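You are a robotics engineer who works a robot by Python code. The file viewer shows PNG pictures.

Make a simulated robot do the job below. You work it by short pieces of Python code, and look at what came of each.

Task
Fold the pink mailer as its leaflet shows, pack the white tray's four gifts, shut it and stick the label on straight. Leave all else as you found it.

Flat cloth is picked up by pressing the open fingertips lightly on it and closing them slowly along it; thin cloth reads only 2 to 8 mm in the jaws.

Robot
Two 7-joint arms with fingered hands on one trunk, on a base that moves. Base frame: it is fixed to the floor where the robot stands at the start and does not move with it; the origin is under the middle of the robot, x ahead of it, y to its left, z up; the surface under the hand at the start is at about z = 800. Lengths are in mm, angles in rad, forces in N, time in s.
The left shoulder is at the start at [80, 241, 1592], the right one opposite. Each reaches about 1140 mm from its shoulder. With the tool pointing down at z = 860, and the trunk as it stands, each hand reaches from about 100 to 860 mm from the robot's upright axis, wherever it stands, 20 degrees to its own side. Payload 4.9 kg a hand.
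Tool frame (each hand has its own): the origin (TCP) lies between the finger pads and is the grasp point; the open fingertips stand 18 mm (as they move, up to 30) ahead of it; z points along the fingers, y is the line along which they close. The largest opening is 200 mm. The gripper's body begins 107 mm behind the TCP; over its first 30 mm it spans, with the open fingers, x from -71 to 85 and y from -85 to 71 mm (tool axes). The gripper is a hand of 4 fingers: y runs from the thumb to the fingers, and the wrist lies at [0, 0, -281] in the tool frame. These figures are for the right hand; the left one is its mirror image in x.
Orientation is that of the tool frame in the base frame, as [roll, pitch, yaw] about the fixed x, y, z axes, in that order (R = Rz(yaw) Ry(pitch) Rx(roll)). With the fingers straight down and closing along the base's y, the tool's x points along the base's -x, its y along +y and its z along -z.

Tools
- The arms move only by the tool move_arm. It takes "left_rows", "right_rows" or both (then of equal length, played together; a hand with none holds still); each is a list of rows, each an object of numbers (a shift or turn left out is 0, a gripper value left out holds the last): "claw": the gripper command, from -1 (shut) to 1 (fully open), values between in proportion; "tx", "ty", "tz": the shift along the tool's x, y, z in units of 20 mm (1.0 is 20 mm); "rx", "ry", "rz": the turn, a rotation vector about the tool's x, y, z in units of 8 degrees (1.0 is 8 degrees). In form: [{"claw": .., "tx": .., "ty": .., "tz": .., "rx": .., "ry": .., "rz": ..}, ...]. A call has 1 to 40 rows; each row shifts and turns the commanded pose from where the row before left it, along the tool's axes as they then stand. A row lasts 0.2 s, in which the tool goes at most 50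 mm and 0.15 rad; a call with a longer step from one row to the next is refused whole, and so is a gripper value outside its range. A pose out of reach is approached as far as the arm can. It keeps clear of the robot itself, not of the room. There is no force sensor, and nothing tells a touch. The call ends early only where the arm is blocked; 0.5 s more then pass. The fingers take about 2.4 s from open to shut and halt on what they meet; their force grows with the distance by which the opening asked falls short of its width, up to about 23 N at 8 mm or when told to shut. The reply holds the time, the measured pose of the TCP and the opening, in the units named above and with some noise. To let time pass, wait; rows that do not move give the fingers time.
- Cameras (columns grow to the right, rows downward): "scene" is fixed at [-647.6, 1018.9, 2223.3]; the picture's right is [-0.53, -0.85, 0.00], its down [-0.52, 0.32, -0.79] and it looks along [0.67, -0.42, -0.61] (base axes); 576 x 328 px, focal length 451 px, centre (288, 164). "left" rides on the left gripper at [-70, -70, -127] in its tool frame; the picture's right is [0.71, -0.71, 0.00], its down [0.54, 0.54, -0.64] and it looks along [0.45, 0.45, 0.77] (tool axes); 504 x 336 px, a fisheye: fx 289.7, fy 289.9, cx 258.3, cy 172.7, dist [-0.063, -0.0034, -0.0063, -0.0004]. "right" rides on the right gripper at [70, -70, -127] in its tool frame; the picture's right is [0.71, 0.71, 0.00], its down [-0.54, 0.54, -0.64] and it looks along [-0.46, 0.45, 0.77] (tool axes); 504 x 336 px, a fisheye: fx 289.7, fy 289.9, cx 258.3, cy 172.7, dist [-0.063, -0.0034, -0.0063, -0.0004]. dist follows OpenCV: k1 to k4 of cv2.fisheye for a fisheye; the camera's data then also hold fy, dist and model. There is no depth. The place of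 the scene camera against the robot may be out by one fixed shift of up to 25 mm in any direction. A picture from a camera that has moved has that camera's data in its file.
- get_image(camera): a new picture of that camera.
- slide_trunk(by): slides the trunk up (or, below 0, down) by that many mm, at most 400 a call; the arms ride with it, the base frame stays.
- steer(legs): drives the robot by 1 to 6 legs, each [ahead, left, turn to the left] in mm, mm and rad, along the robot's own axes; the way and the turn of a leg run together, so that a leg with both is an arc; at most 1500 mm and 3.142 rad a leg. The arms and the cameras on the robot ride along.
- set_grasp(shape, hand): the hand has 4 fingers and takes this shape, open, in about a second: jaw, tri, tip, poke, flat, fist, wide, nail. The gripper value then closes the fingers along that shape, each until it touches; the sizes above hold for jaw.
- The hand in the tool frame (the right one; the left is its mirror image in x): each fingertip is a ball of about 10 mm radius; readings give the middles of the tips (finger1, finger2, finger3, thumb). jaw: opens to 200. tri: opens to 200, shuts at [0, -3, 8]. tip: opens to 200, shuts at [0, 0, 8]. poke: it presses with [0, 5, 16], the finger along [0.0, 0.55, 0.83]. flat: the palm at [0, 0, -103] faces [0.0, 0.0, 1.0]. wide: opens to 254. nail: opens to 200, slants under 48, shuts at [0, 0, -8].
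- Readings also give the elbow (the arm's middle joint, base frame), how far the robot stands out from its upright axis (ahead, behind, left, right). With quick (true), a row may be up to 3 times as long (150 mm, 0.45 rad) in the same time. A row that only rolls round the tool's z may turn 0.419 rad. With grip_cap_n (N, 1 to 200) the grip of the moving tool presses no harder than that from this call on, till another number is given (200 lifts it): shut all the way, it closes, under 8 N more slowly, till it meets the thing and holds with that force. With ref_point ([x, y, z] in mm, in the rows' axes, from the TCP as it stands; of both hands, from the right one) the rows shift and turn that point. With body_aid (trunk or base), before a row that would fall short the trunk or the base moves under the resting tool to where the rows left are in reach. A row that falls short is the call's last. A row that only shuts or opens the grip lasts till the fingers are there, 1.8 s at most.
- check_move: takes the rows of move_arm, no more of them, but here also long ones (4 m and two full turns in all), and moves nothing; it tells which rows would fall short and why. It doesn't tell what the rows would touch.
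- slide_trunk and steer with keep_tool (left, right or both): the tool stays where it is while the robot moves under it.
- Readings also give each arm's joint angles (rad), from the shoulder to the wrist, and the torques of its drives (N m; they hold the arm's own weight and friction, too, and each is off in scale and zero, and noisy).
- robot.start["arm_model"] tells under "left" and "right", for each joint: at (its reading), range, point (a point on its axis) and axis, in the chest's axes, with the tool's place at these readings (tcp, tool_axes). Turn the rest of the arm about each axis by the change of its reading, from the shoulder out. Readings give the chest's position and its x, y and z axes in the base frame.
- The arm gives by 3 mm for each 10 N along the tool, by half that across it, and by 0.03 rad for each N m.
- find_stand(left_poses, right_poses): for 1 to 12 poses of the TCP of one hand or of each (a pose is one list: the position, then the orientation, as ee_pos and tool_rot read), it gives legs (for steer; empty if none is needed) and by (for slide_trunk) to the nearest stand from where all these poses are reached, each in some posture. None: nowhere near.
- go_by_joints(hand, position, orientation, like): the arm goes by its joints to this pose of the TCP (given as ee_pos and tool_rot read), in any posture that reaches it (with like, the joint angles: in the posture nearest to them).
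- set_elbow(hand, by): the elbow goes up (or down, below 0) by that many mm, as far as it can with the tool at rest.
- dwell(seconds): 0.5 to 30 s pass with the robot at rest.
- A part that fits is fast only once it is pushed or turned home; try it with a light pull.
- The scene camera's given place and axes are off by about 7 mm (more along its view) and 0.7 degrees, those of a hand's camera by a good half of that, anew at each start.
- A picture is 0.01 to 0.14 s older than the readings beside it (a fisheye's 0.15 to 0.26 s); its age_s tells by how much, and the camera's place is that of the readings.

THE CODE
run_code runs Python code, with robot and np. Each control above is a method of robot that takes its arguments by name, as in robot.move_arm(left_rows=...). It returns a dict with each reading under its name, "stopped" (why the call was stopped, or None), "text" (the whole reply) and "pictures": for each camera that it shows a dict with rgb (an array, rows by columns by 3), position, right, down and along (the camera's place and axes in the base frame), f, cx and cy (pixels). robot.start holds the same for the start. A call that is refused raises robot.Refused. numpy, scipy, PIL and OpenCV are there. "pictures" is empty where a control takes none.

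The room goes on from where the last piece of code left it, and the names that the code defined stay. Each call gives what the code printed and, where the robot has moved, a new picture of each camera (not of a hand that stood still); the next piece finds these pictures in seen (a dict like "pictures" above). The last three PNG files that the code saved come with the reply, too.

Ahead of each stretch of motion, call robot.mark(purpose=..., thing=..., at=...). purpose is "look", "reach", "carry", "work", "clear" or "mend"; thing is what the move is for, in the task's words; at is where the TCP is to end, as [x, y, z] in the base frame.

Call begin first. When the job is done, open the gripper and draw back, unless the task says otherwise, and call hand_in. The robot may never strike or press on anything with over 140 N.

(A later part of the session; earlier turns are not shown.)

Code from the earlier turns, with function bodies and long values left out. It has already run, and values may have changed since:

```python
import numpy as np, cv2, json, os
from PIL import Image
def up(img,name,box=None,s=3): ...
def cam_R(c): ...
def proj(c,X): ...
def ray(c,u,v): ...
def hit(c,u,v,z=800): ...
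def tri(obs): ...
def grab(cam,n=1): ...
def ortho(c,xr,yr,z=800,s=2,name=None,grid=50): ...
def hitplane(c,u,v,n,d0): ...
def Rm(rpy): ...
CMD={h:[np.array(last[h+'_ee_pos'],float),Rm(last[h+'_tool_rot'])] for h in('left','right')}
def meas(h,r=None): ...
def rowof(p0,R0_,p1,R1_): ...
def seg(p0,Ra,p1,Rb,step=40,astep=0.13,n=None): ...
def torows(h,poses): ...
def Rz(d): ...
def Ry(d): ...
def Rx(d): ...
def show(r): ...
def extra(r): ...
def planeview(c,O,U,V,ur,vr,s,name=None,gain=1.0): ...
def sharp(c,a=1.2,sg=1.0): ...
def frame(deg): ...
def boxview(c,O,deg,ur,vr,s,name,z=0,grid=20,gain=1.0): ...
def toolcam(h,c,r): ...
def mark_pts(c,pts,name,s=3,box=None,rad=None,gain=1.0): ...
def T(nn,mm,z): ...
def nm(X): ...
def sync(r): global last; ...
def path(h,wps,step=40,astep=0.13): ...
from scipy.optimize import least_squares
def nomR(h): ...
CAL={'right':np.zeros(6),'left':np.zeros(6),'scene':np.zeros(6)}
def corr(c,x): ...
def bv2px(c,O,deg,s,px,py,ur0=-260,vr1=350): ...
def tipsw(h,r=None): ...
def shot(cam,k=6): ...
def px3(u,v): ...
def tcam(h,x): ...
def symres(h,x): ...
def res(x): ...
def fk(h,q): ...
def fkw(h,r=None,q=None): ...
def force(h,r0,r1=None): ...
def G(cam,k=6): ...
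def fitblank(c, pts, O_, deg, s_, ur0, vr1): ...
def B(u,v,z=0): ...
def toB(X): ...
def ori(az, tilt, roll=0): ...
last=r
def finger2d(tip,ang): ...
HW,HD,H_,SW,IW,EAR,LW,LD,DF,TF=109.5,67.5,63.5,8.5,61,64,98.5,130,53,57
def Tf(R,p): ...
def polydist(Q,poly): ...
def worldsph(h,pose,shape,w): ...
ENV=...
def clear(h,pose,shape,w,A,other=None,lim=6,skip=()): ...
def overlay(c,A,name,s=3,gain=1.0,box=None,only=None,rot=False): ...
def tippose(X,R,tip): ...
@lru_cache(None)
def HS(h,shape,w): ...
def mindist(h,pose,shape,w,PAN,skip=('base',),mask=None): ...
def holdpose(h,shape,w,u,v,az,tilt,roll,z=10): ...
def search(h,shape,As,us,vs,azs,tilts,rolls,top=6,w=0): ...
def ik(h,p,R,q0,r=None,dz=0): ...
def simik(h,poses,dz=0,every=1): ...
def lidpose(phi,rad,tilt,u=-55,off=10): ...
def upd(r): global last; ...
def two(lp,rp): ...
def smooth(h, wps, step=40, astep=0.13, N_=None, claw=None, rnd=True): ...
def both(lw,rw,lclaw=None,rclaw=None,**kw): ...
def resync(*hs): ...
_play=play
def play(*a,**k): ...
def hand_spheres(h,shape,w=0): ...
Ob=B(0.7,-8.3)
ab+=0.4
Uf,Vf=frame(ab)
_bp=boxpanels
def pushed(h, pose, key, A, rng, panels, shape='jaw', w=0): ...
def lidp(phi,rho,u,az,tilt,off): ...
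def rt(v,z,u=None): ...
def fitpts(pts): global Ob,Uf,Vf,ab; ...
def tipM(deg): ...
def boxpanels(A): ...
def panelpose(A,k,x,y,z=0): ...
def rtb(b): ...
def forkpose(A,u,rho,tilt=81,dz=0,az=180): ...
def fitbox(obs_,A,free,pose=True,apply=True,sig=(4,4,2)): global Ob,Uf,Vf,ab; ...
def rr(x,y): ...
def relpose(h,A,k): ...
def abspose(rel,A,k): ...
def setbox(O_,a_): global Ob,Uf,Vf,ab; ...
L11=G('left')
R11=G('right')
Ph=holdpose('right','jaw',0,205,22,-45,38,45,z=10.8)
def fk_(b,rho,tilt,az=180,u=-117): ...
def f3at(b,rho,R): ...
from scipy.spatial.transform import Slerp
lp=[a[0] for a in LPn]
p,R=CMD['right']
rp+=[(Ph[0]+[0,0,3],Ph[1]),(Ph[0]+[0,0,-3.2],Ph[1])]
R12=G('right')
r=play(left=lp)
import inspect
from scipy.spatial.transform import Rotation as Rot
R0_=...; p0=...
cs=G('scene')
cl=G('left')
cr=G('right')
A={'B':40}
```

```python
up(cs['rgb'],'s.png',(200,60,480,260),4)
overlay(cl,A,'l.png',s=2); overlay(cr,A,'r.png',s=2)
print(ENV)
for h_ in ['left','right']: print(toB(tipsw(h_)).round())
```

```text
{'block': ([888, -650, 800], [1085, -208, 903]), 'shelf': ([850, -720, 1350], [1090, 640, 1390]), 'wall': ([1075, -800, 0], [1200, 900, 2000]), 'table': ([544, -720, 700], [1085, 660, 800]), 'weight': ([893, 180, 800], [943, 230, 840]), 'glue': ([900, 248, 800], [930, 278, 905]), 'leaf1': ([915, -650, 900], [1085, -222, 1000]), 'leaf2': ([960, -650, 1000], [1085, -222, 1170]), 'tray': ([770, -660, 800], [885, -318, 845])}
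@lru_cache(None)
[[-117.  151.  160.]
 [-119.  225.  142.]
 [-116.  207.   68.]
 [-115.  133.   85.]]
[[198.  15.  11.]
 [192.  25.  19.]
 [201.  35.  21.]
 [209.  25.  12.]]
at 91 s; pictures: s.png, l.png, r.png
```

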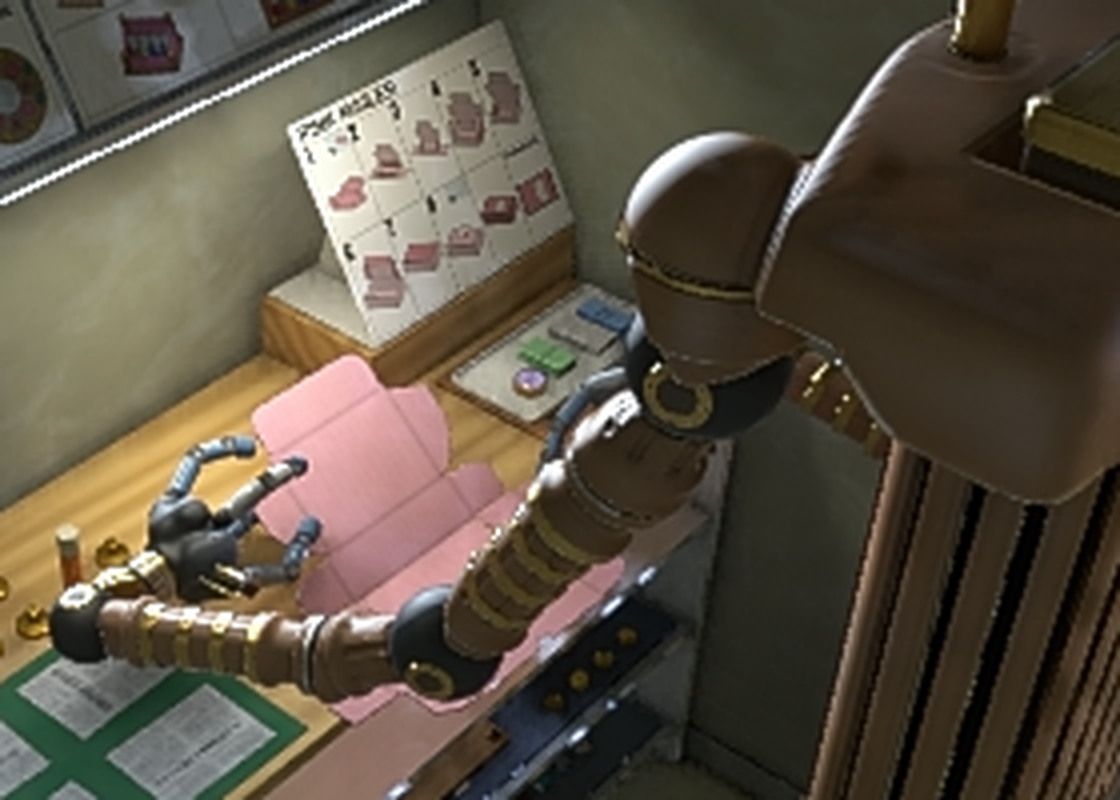

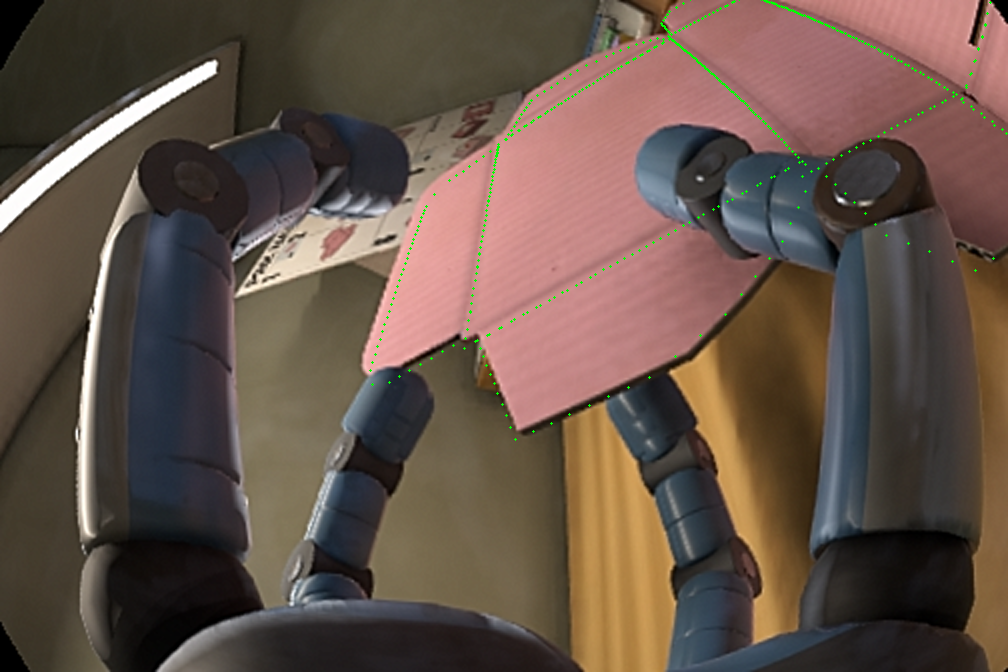

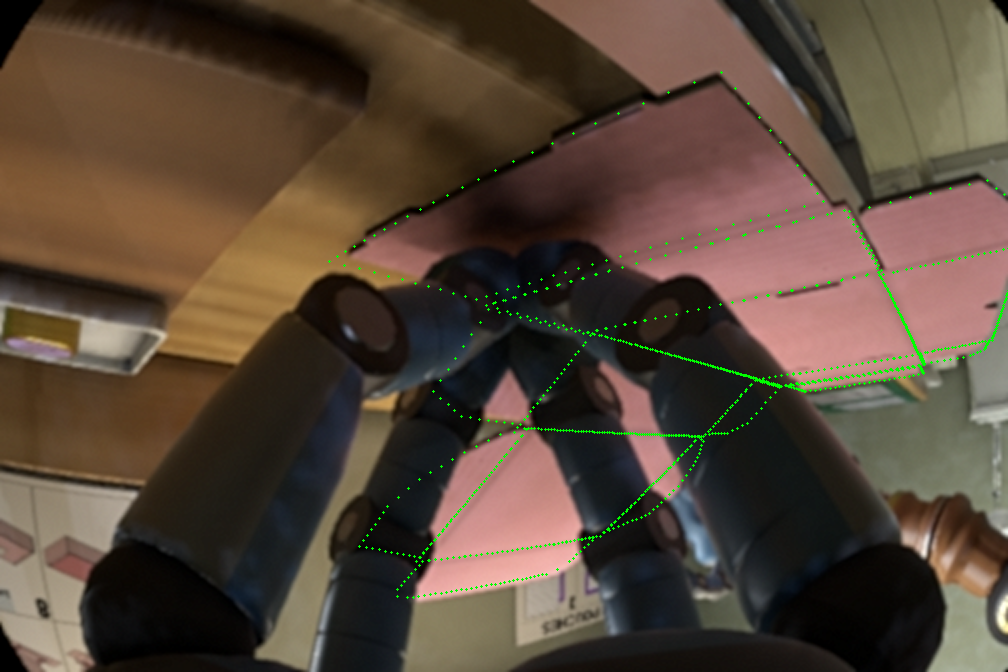

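```python
def subdiv(h,poses,step=45,astep=0.14):
    p,R=CMD[h]; out=[]
    for w in poses:
        s=seg(p,R,np.asarray(w[0],float),w[1],step,astep); p,R=s[-1]
        if len(w)>2: s[0]=s[0]+(w[2],)
        out+=s
    return out
lp2=subdiv('left',lp)
print(len(lp2))
ww=90
for i,q in enumerate(lp2):
    if i>4: ww=max(34,ww-6.5)
    pu=pushed('left',q[:2],'B',{},np.arange(30,175,1.0),['dL','lid'],'jaw',int(ww))
    # pushing angle: largest angle at which the back fingers touch
    X,rad,names=worldsph('left',q[:2],'jaw',int(ww)); Xb=toB(X)
    tips={nm_:Xb[j] for j,nm_ in enumerate(names) if nm_.endswith('tip')}
    angs={k:round(np.degrees(np.arctan2(v[2],v[1]-HD))) for k,v in tips.items()}
    rho={k:round(np.hypot(v[2],v[1]-HD)) for k,v in tips.items()}
    print(i,int(ww),angs,rho)
simik('left',lp2,every=3)
print(clear('right',CMD['right'],'jaw',0,{'B':158},lim=25))
print(clear('right',CMD['right'],'jaw',0,{'B':130},lim=25))
print(clear('left',lp2[-1][:2],'jaw',34,{'B':158},other=('right',CMD['right'],'jaw',0),lim=15))
```

```text
17
0 90 {'f1tip': 69, 'f2tip': 48, 'f3tip': 33, 'thtip': 63} {'f1tip': 188, 'f2tip': 213, 'f3tip': 150, 'thtip': 112}
1 90 {'f1tip': 77, 'f2tip': 55, 'f3tip': 43, 'thtip': 76} {'f1tip': 195, 'f2tip': 211, 'f3tip': 142, 'thtip': 117}
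2 90 {'f1tip': 84, 'f2tip': 62, 'f3tip': 52, 'thtip': 87} {'f1tip': 199, 'f2tip': 207, 'f3tip': 134, 'thtip': 122}
3 90 {'f1tip': 91, 'f2tip': 69, 'f3tip': 62, 'thtip': 98} {'f1tip': 203, 'f2tip': 203, 'f3tip': 127, 'thtip': 128}
4 90 {'f1tip': 96, 'f2tip': 74, 'f3tip': 71, 'thtip': 106} {'f1tip': 208, 'f2tip': 200, 'f3tip': 123, 'thtip': 135}
5 83 {'f1tip': 100, 'f2tip': 79, 'f3tip': 75, 'thtip': 107} {'f1tip': 202, 'f2tip': 198, 'f3tip': 126, 'thtip': 133}
6 77 {'f1tip': 103, 'f2tip': 83, 'f3tip': 79, 'thtip': 109} {'f1tip': 198, 'f2tip': 196, 'f3tip': 129, 'thtip': 132}
7 70 {'f1tip': 106, 'f2tip': 87, 'f3tip': 83, 'thtip': 111} {'f1tip': 194, 'f2tip': 195, 'f3tip': 132, 'thtip': 132}
8 64 {'f1tip': 113, 'f2tip': 95, 'f3tip': 91, 'thtip': 117} {'f1tip': 190, 'f2tip': 190, 'f3tip': 132, 'thtip': 131}
9 57 {'f1tip': 119, 'f2tip': 102, 'f3tip': 99, 'thtip': 122} {'f1tip': 185, 'f2tip': 185, 'f3tip': 132, 'thtip': 131}
10 51 {'f1tip': 126, 'f2tip': 110, 'f3tip': 107, 'thtip': 129} {'f1tip': 181, 'f2tip': 181, 'f3tip': 132, 'thtip': 131}
11 44 {'f1tip': 132, 'f2tip': 117, 'f3tip': 115, 'thtip': 134} {'f1tip': 176, 'f2tip': 176, 'f3tip': 132, 'thtip': 131}
12 38 {'f1tip': 139, 'f2tip': 125, 'f3tip': 123, 'thtip': 140} {'f1tip': 172, 'f2tip': 172, 'f3tip': 131, 'thtip': 131}
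13 34 {'f1tip': 145, 'f2tip': 132, 'f3tip': 130, 'thtip': 147} {'f1tip': 170, 'f2tip': 170, 'f3tip': 132, 'thtip': 132}
14 34 {'f1tip': 152, 'f2tip': 139, 'f3tip': 137, 'thtip': 153} {'f1tip': 170, 'f2tip': 170, 'f3tip': 132, 'thtip': 133}
15 34 {'f1tip': 159, 'f2tip': 147, 'f3tip': 144, 'thtip': 160} {'f1tip': 170, 'f2tip': 170, 'f3tip': 132, 'thtip': 133}
16 34 {'f1tip': 166, 'f2tip': 154, 'f3tip': 152, 'thtip': 167} {'f1tip': 170, 'f2tip': 169, 'f3tip': 132, 'thtip': 133}
0 [ 0.21  0.33  0.19  1.1   1.48 -1.92 -0.7 ] 0.0 0.0 elbow [ 362.  225. 1025.] wrist [738. 370. 926.]
3 [ 0.2   0.17  0.2   1.42  1.54 -1.97 -0.59] 0.0 0.0 elbow [ 293.  211. 1000.] wrist [675. 370. 964.]
6 [ 0.21  0.09  0.21  1.53  1.55 -1.99 -0.77] 0.0 0.0 elbow [259. 204. 993.] wrist [639. 370. 969.]
9 [ 0.22 -0.01  0.22  1.63  1.53 -2.01 -1.12] 0.8 0.2 elbow [217. 196. 987.] wrist [593. 370. 968.]
12 [ 0.15 -0.1   0.3   1.71  1.44 -2.01 -1.54] 1.9 0.4 elbow [174. 191. 986.] wrist [549. 367. 963.]
15 [ 0.12 -0.19  0.31  1.8   1.29 -1.98 -1.98] 0.0 0.0 elbow [136. 187. 988.] wrist [515. 356. 966.]
16 [ 0.11 -0.21  0.31  1.81  1.23 -1.96 -2.12] 0.0 0.0 elbow [127. 187. 989.] wrist [508. 350. 965.]
[('iR', 'thtip', -2), ('iR', 'f1tip', -2), ('iR', 'thd', 0), ('iR', 'f1d', 0), ('table', 'f1tip', 1), ('iR', 'f2tip', 6), ('iR', 'f3tip', 6), ('iR', 'thm', 7), ('iR', 'f1m', 7), ('eBR', 'f2d', 10), ('sR', 'f1tip', 10), ('sR', 'f2tip', 10), ('eBR', 'f2tip', 11), ('iR', 'f2d', 12), ('iR', 'f3d', 12), ('sR', 'f1d', 13), ('sR', 'f2d', 14), ('oR', 'f2tip', 15), ('sR', 'f3tip', 17), ('oR', 'f1tip', 18), ('eBR', 'f2m', 19), ('oR', 'f2d', 19), ('sR', 'thtip', 20), ('eBR', 'f3tip', 21), ('oR', 'f1d', 21), ('eBR', 'f1tip', 22), ('sR', 'f1m', 22), ('sR', 'f3d', 22), ('eBR', 'f1d', 24), ('eBR', 'f3d', 24), ('oR', 'f3tip',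 24)]
[('iR', 'thtip', -2), ('iR', 'f1tip', -2), ('iR', 'thd', 0), ('iR', 'f1d', 0), ('table', 'f1tip', 1), ('iR', 'f2tip', 6), ('iR', 'f3tip', 6), ('iR', 'thm', 7), ('iR', 'f1m', 7), ('sR', 'f1tip', 10), ('sR', 'f2tip', 10), ('iR', 'f2d', 12), ('iR', 'f3d', 12), ('sR', 'f1d', 13), ('sR', 'f2d', 14), ('oR', 'f2tip', 15), ('eBR', 'f2d', 17), ('sR', 'f3tip', 17), ('oR', 'f1tip', 18), ('eBR', 'f2m', 19), ('oR', 'f2d', 19), ('sR', 'thtip', 20), ('eBR', 'f2tip', 21), ('oR', 'f1d', 21), ('sR', 'f1m', 22), ('sR', 'f3d', 22), ('oR', 'f3tip', 24), ('eBR', 'f3tip', 25)]
[('dL', 'f2tip', 0), ('dL', 'f3tip', 2), ('lid', 'f2tip', 3), ('dL', 'f2d', 4), ('dL', 'f3d', 6), ('iL', 'thp', 6), ('lid', 'f3tip', 8), ('sL', 'thm', 8), ('iL', 'thm', 8), ('lid', 'f2d', 9), ('sL', 'thp', 9), ('dL', 'thm', 10), ('oL', 'thm', 10), ('table', 'thp', 10), ('dL', 'thd', 11), ('dL', 'thtip', 11), ('dL', 'f1d', 13), ('dL', 'f1tip', 13), ('lid', 'f3d', 14), ('oL', 'thp', 14)]
at 91 s; pictures: none, as the robot has not moved
```

```python
robot.mark(purpose='work',thing='pink mailer: back wall',at=[float(x) for x in lp2[-1][0]])
r0=last
pr,Rr=CMD['right']
r=play(left=lp2,right=[(pr-[0,0,1.0],Rr)])
print(force('left',r0),force('right',r0))
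cs=G('scene');cl=G('left');cr=G('right')
A={'B':157}
up(cs['rgb'],'s.png',(200,60,480,260),4)
overlay(cl,A,'l.png',s=2); overlay(cr,A,'r.png',s=2)
print(toB(tipsw('left')).round())
```

```text
>> left joints allow a turn about the tool's z of: [0.873, -5.061]
  >> right joints allow a turn about the tool's z of: [3.84, -2.793]
left [469.3 220.  861.4] err [-0.6  1.1  3.2] [ 0.2 -0.1  0.1] w 26.1 jaw q [ 0.1  -0.21  0.32  1.82  1.24 -1.96 -2.12]
right [644.3 -76.4 824.9] err [-0.6  0.3  2.3] [-0.  -0.3 -0. ] w 0.1 jaw q [-0.48 -0.4   0.48  2.12  0.62 -1.25 -1.53]
t 95.3 stopped None
[24.4  4.5  3.2] [-1.3 -0.9  4.2]
[[-122.  -90.   48.]
 [-113.  -80.   69.]
 [-113.  -32.   72.]
 [-125.  -69.   46.]]
at 95 s; pictures: scene, left, s.png, l.png, r.png
```

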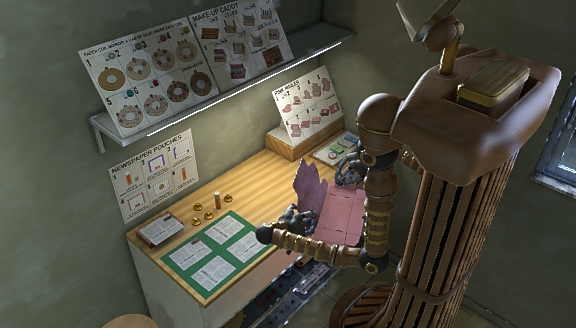

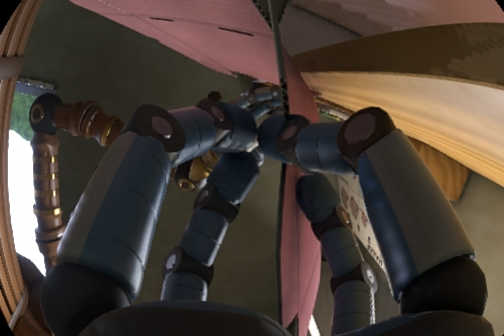

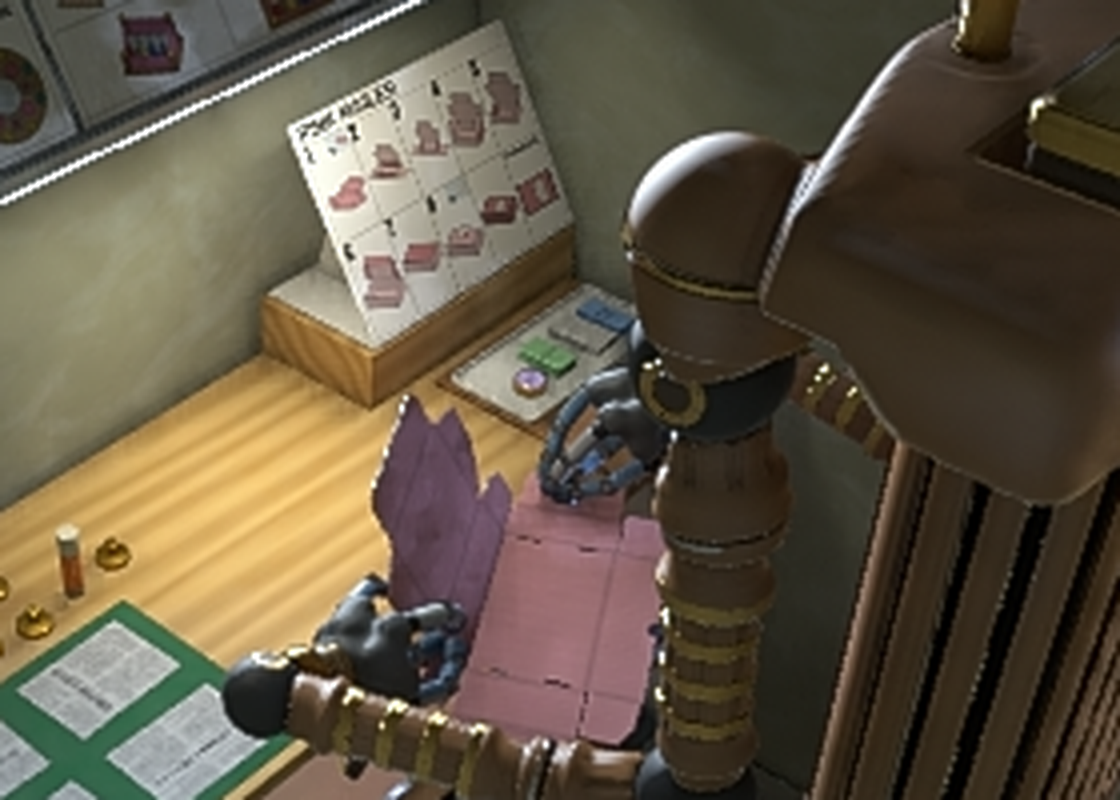

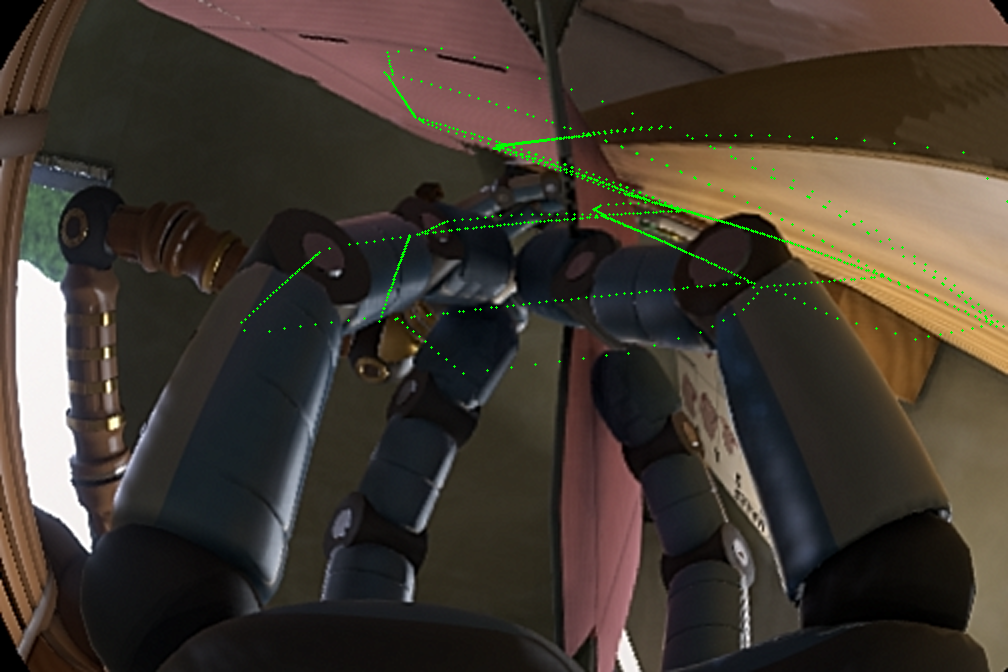

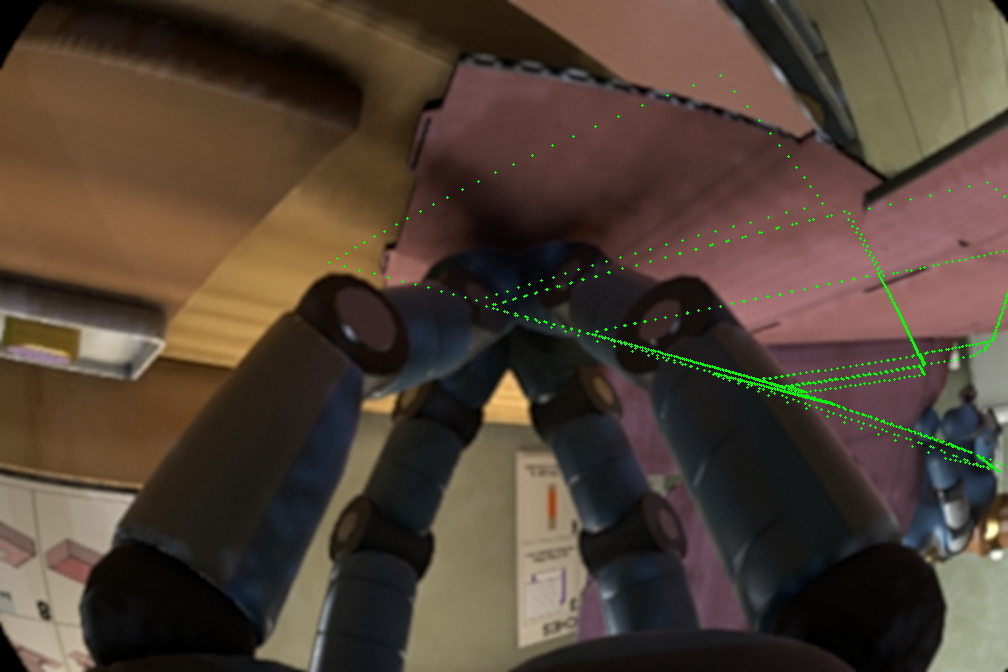

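```python
up(sharp(cs,.7)['rgb'],'s.png',(260,140,400,270),8)
def big(c,name,gain=1.5,s=3):
    im=cv2.resize(np.clip(sharp(c,.7)['rgb']*float(gain),0,255).astype(np.uint8),None,fx=s,fy=s,interpolation=cv2.INTER_CUBIC); Image.fromarray(im).save(name)
big(cl,'l.png',1.8); big(cr,'r.png',1.6)
print(last['text'])
```

```text
time: 95.3
left_ee_pos: [469.3, 220.0, 861.4]
left_tool_rot: [1.993, -0.404, 0.085]
left_grip_width: 26.1
left_shape: jaw
left_fingertips: [[-18.9, -0.1, 6.8], [-0.1, 15.6, 7.4], [44.7, -2.2, 6.4], [-0.5, -12.3, 5.7]]
left_joint angles: [0.098, -0.211, 0.316, 1.815, 1.236, -1.957, -2.124]
left_joint torques: [-0.7, 6.13, -0.77, 12.21, 1.31, -0.4, 0.02]
left_elbow: [75.6, 216.2, 987.1]
right_ee_pos: [644.3, -76.4, 824.9]
right_tool_rot: [2.638, 0.455, -3.003]
right_grip_width: 0.1
right_shape: jaw
right_fingertips: [[8.9, 2.7, 10.4], [-0.9, 9.9, 10.1], [-11.3, 1.3, 9.0], [0.5, -8.1, 8.9]]
right_joint angles: [-0.48, -0.4, 0.475, 2.119, 0.621, -1.25, -1.534]
right_joint torques: [-0.35, -1.07, 5.89, 12.81, 0.32, 0.23, -0.47]
right_elbow: [164.2, -350.3, 1011.1]
left joints allow a turn about the tool's z of: [0.873, -5.061]
right joints allow a turn about the tool's z of: [3.84, -2.793]
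trunk travel left (down, up): [-454.0, 386.0]
robot x, y, heading: [117.0, -29.6, 0.254]
stands out: [541.0, 300.0, 476.0, 386.0]
chest position: [117.4, -31.2, 1435.2]
chest axes: [[0.9675, 0.2527, -0.0008], [-0.2527, 0.9675, -0.0001], [0.0008, 0.0003, 1.0]]
at 95 s; pictures: s.png, l.png, r.png
```

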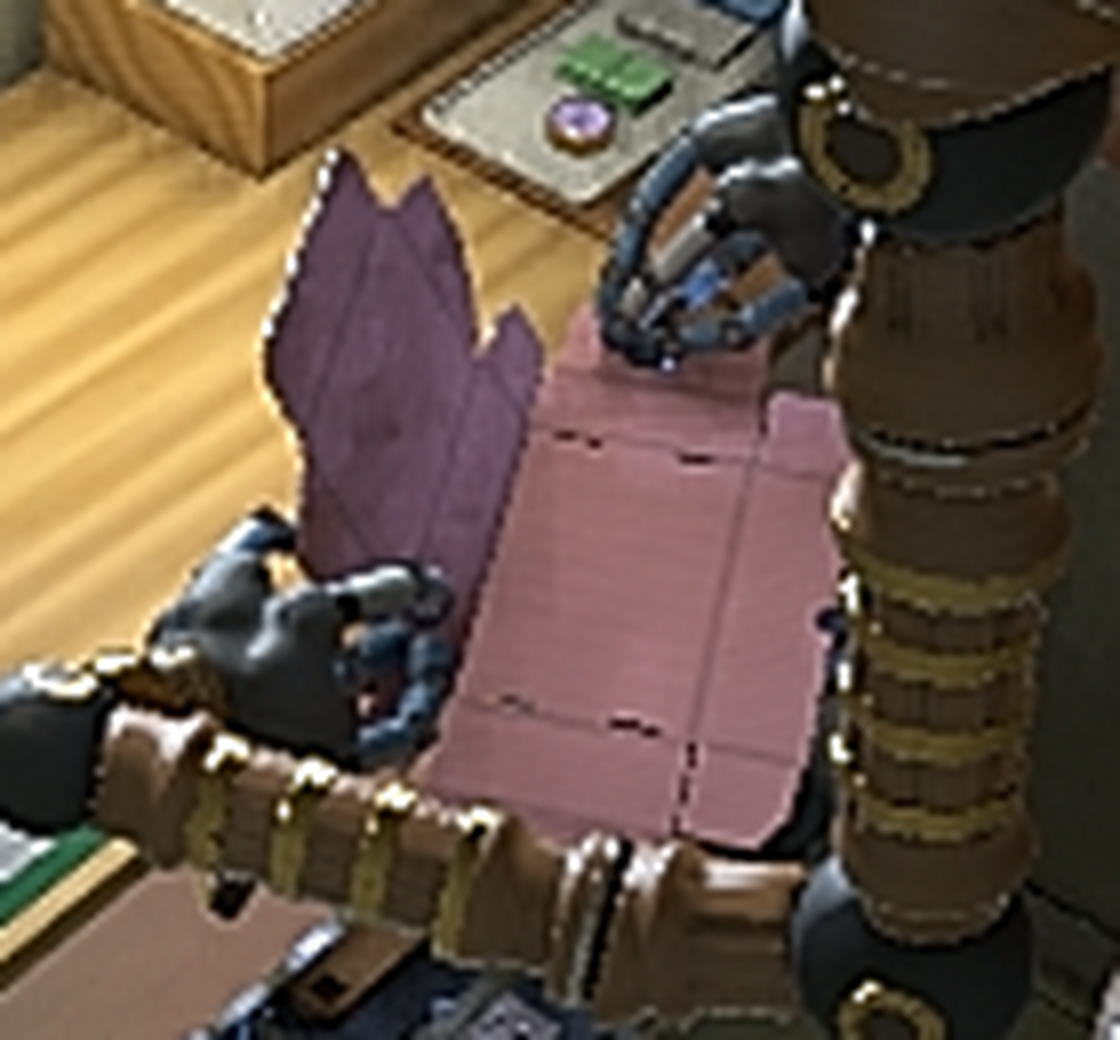

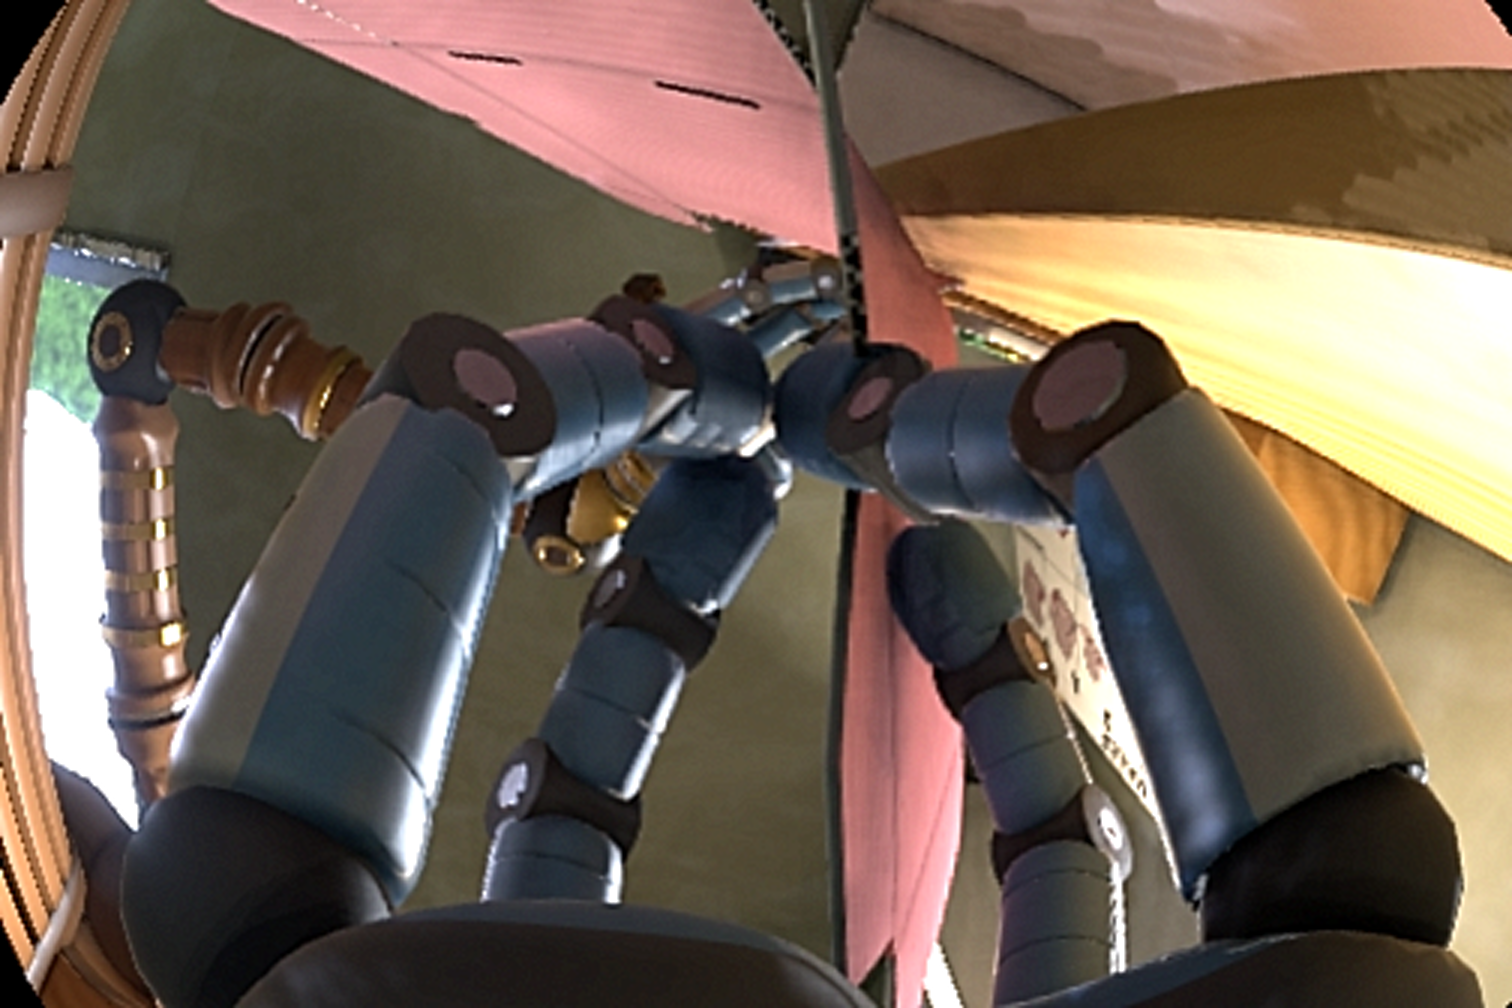

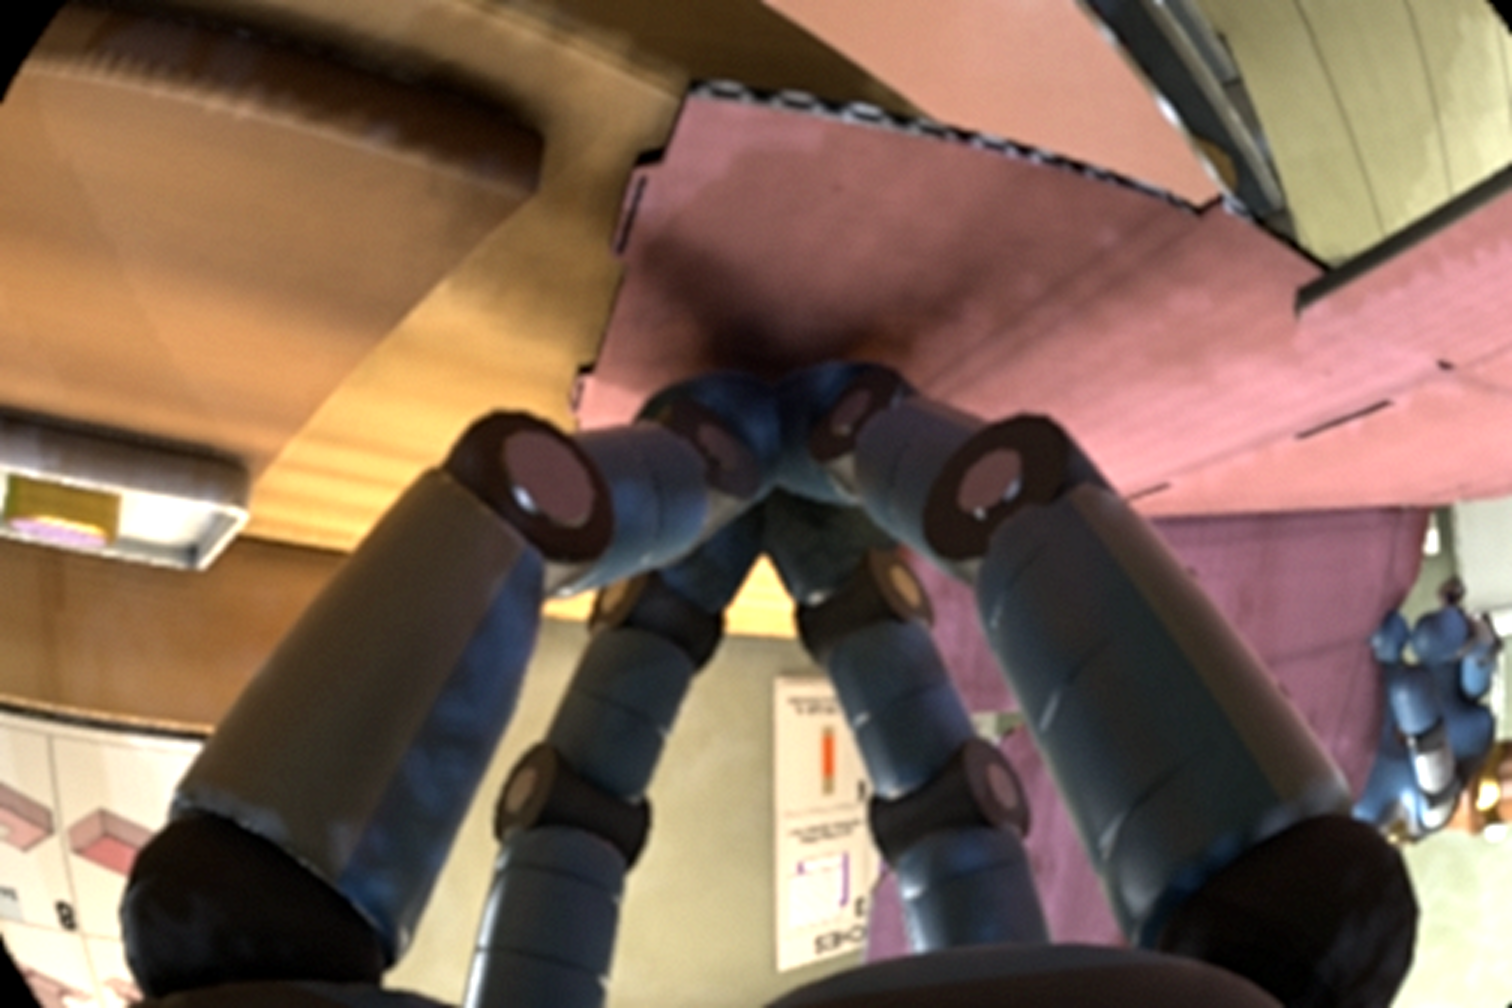

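```python
print(CAL)
def sc(u,v,box=(260,140),s=8): return np.array([(u+.5)/s-.5+box[0],(v+.5)/s-.5+box[1]])
def fit6(obs,A,free,x0=None,sig=(100,100,60,3,3,3),verbose=True):
    # obs: (cam,(panel,x,y),pixel)
    U_,V_=frame(ab); W0=np.array([U_,V_,[0,0,1]]).T
    def pose(x): return Ob+W0@[x[0],x[1],x[5]], W0@Rz(x[2])@Rx(x[3])@Ry(x[4])
    def res(x):
        O,W=pose(x); A2={**A,**dict(zip(free,x[6:]))}; pan=boxpanels(A2); e=[]
        for c,(k,px_,py_),uv in obs:
            M=pan[k][0]; X=O+W@(M[:3,3]+M[:3,:3]@[px_,py_,0]); w=0.3 if c['f']>400 else 1
            e+=list((proj(c,X)-uv)*np.linalg.norm(X-c['position'])/c['f']*w)
        return np.r_[e,x[:6]/np.array(sig),(x[6:]-[A.get(k,0) for k in free])/40]
    s=least_squares(res,np.r_[x0 if x0 is not None else np.zeros(6),[A.get(k,0) for k in free]].astype(float))
    O,W=pose(s.x); A2={**A,**dict(zip(free,s.x[6:]))}
    if verbose: print('x',s.x.round(1),'O',nm(O).round(1),'yaw',round(ab+s.x[2],1),'res',np.round(s.fun[:2*len(obs)],1).tolist())
    return O,W,A2,s.x
obs=[(cr,('iR',64,61),px3(692,94)),(cr,('sR',64,0),px3(1200,208)),(cr,('base',102.4,-49),px3(1390,403)),(cr,('base',102.4,-21.5),px3(1298,435)),(cr,('base',102.4,21.5),px3(1168,485)),
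(cl,('base',-102.4,-49),px3(450,53)),(cl,('base',-102.4,-21.5),px3(520,62)),(cl,('base',-102.4,21.5),px3(657,85)),(cl,('base',-102.4,49),px3(758,103)),
(cs,('base',102.4,35),sc(578,439)),(cs,('base',102.4,-35),sc(696,459)),(cs,('base',-102.4,35),sc(517,704)),(cs,('base',-102.4,-35),sc(635,726)),
(cs,('lid',98.5,130),sc(388,210)),(cs,('lid',98.5,0),sc(478,360)),
(cl,('lid',-98.5,130),px3(890,950))]
O,W,A2,x=fit6(obs,{'B':90},['B'],x0=[30,-110,35,0,0,0],sig=(300,300,100,10,10,5))
```

```text
{'right': array([ 0.37000267, -0.7881751 ,  0.46143095,  0.08443025,  0.5473578 ,
        0.16124484]), 'left': array([0., 0., 0., 0., 0., 0.]), 'scene': array([0., 0., 0., 0., 0., 0.])}
x [ 39.7 -93.2  26.9   3.3  -6.6  -2.5  60.3] O [489.6 -74.2 800.5] yaw 41.6 res [-4.6, 6.7, 4.9, 7.0, 1.3, -8.2, 0.4, -5.5, 0.3, -3.5, 2.3, 0.3, 1.7, 1.4, -0.5, 3.1, -1.3, 5.2, 2.3, 3.2, 2.1, 4.6, -1.4, 3.7, -0.2, 5.3, 0.8, 0.2, 2.1, 2.3, 0.3, 1.0]
at 95 s; pictures: none, as the robot has not moved
```

```python
cs2=dict(cs); 
obs2=[o for o in obs if o[0] is not cs]+[(cr,('base',109.5,-67.5),px3(1447,366)),(cr,('oR',68,62.5),px3(1222,203)),(cr,('iR',35,64),px3(626,210)),(cr,('B',-106,0),px3(1370,508))][:3]+[o for o in obs if o[0] is cs]
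O,W,A2,x=fit6(obs2,{'B':70},['B','oR','sR','iR'],x0=[30,-110,35,0,0,0],sig=(300,300,100,20,20,30))
def ov6(c,O,W,A,name,s=3,gain=1.5,box=None,only=None):
    im=cv2.resize(np.clip(sharp(c,.7)['rgb']*float(gain),0,255).astype(np.uint8),None,fx=s,fy=s,interpolation=cv2.INTER_CUBIC)
    for k,(M,poly) in boxpanels(A).items():
        if only and k not in only: continue
        pp=np.concatenate([np.linspace(poly[i],poly[(i+1)%len(poly)],max(2,int(np.linalg.norm(poly[i]-poly[(i+1)%len(poly)])/5))) for i in range(len(poly))])
        uv=(proj(c,O+(M[:3,3]+pp@M[:3,:2].T)@W.T)+.5)*s-.5
        for q in uv:
            if abs(q[0])<9000 and abs(q[1])<9000: cv2.circle(im,(int(round(q[0])),int(round(q[1]))),1,(0,255,0),-1)
    if box: im=im[int(box[1]*s):int(box[3]*s),int(box[0]*s):int(box[2]*s)]
    Image.fromarray(np.ascontiguousarray(im)).save(name)
ov6(cs,O,W,A2,'s.png',8,1.1,(260,140,400,270)); ov6(cl,O,W,A2,'l.png'); ov6(cr,O,W,A2,'r.png')
```

```text
x [ 40.4 -92.6  27.8   0.1  -8.5  -1.2  63.3 -17.8  84.7 -82.9] O [490.2 -74.9 801.8] yaw 42.5 res [0.4, -1.6, -0.0, 0.6, 0.6, -0.4, -0.8, 0.8, -1.1, 0.4, 2.0, 1.4, 1.5, 0.9, -0.5, 0.2, -1.2, 0.9, -0.1, 0.2, 0.7, 0.7, -0.3, -0.5, -1.0, 1.2, 1.6, 2.4, 1.6, 2.8, -0.9, 4.4, 0.4, 5.0, -0.4, 1.5, 1.2, 2.6]
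at 95 s; pictures: s.png, l.png, r.png
```

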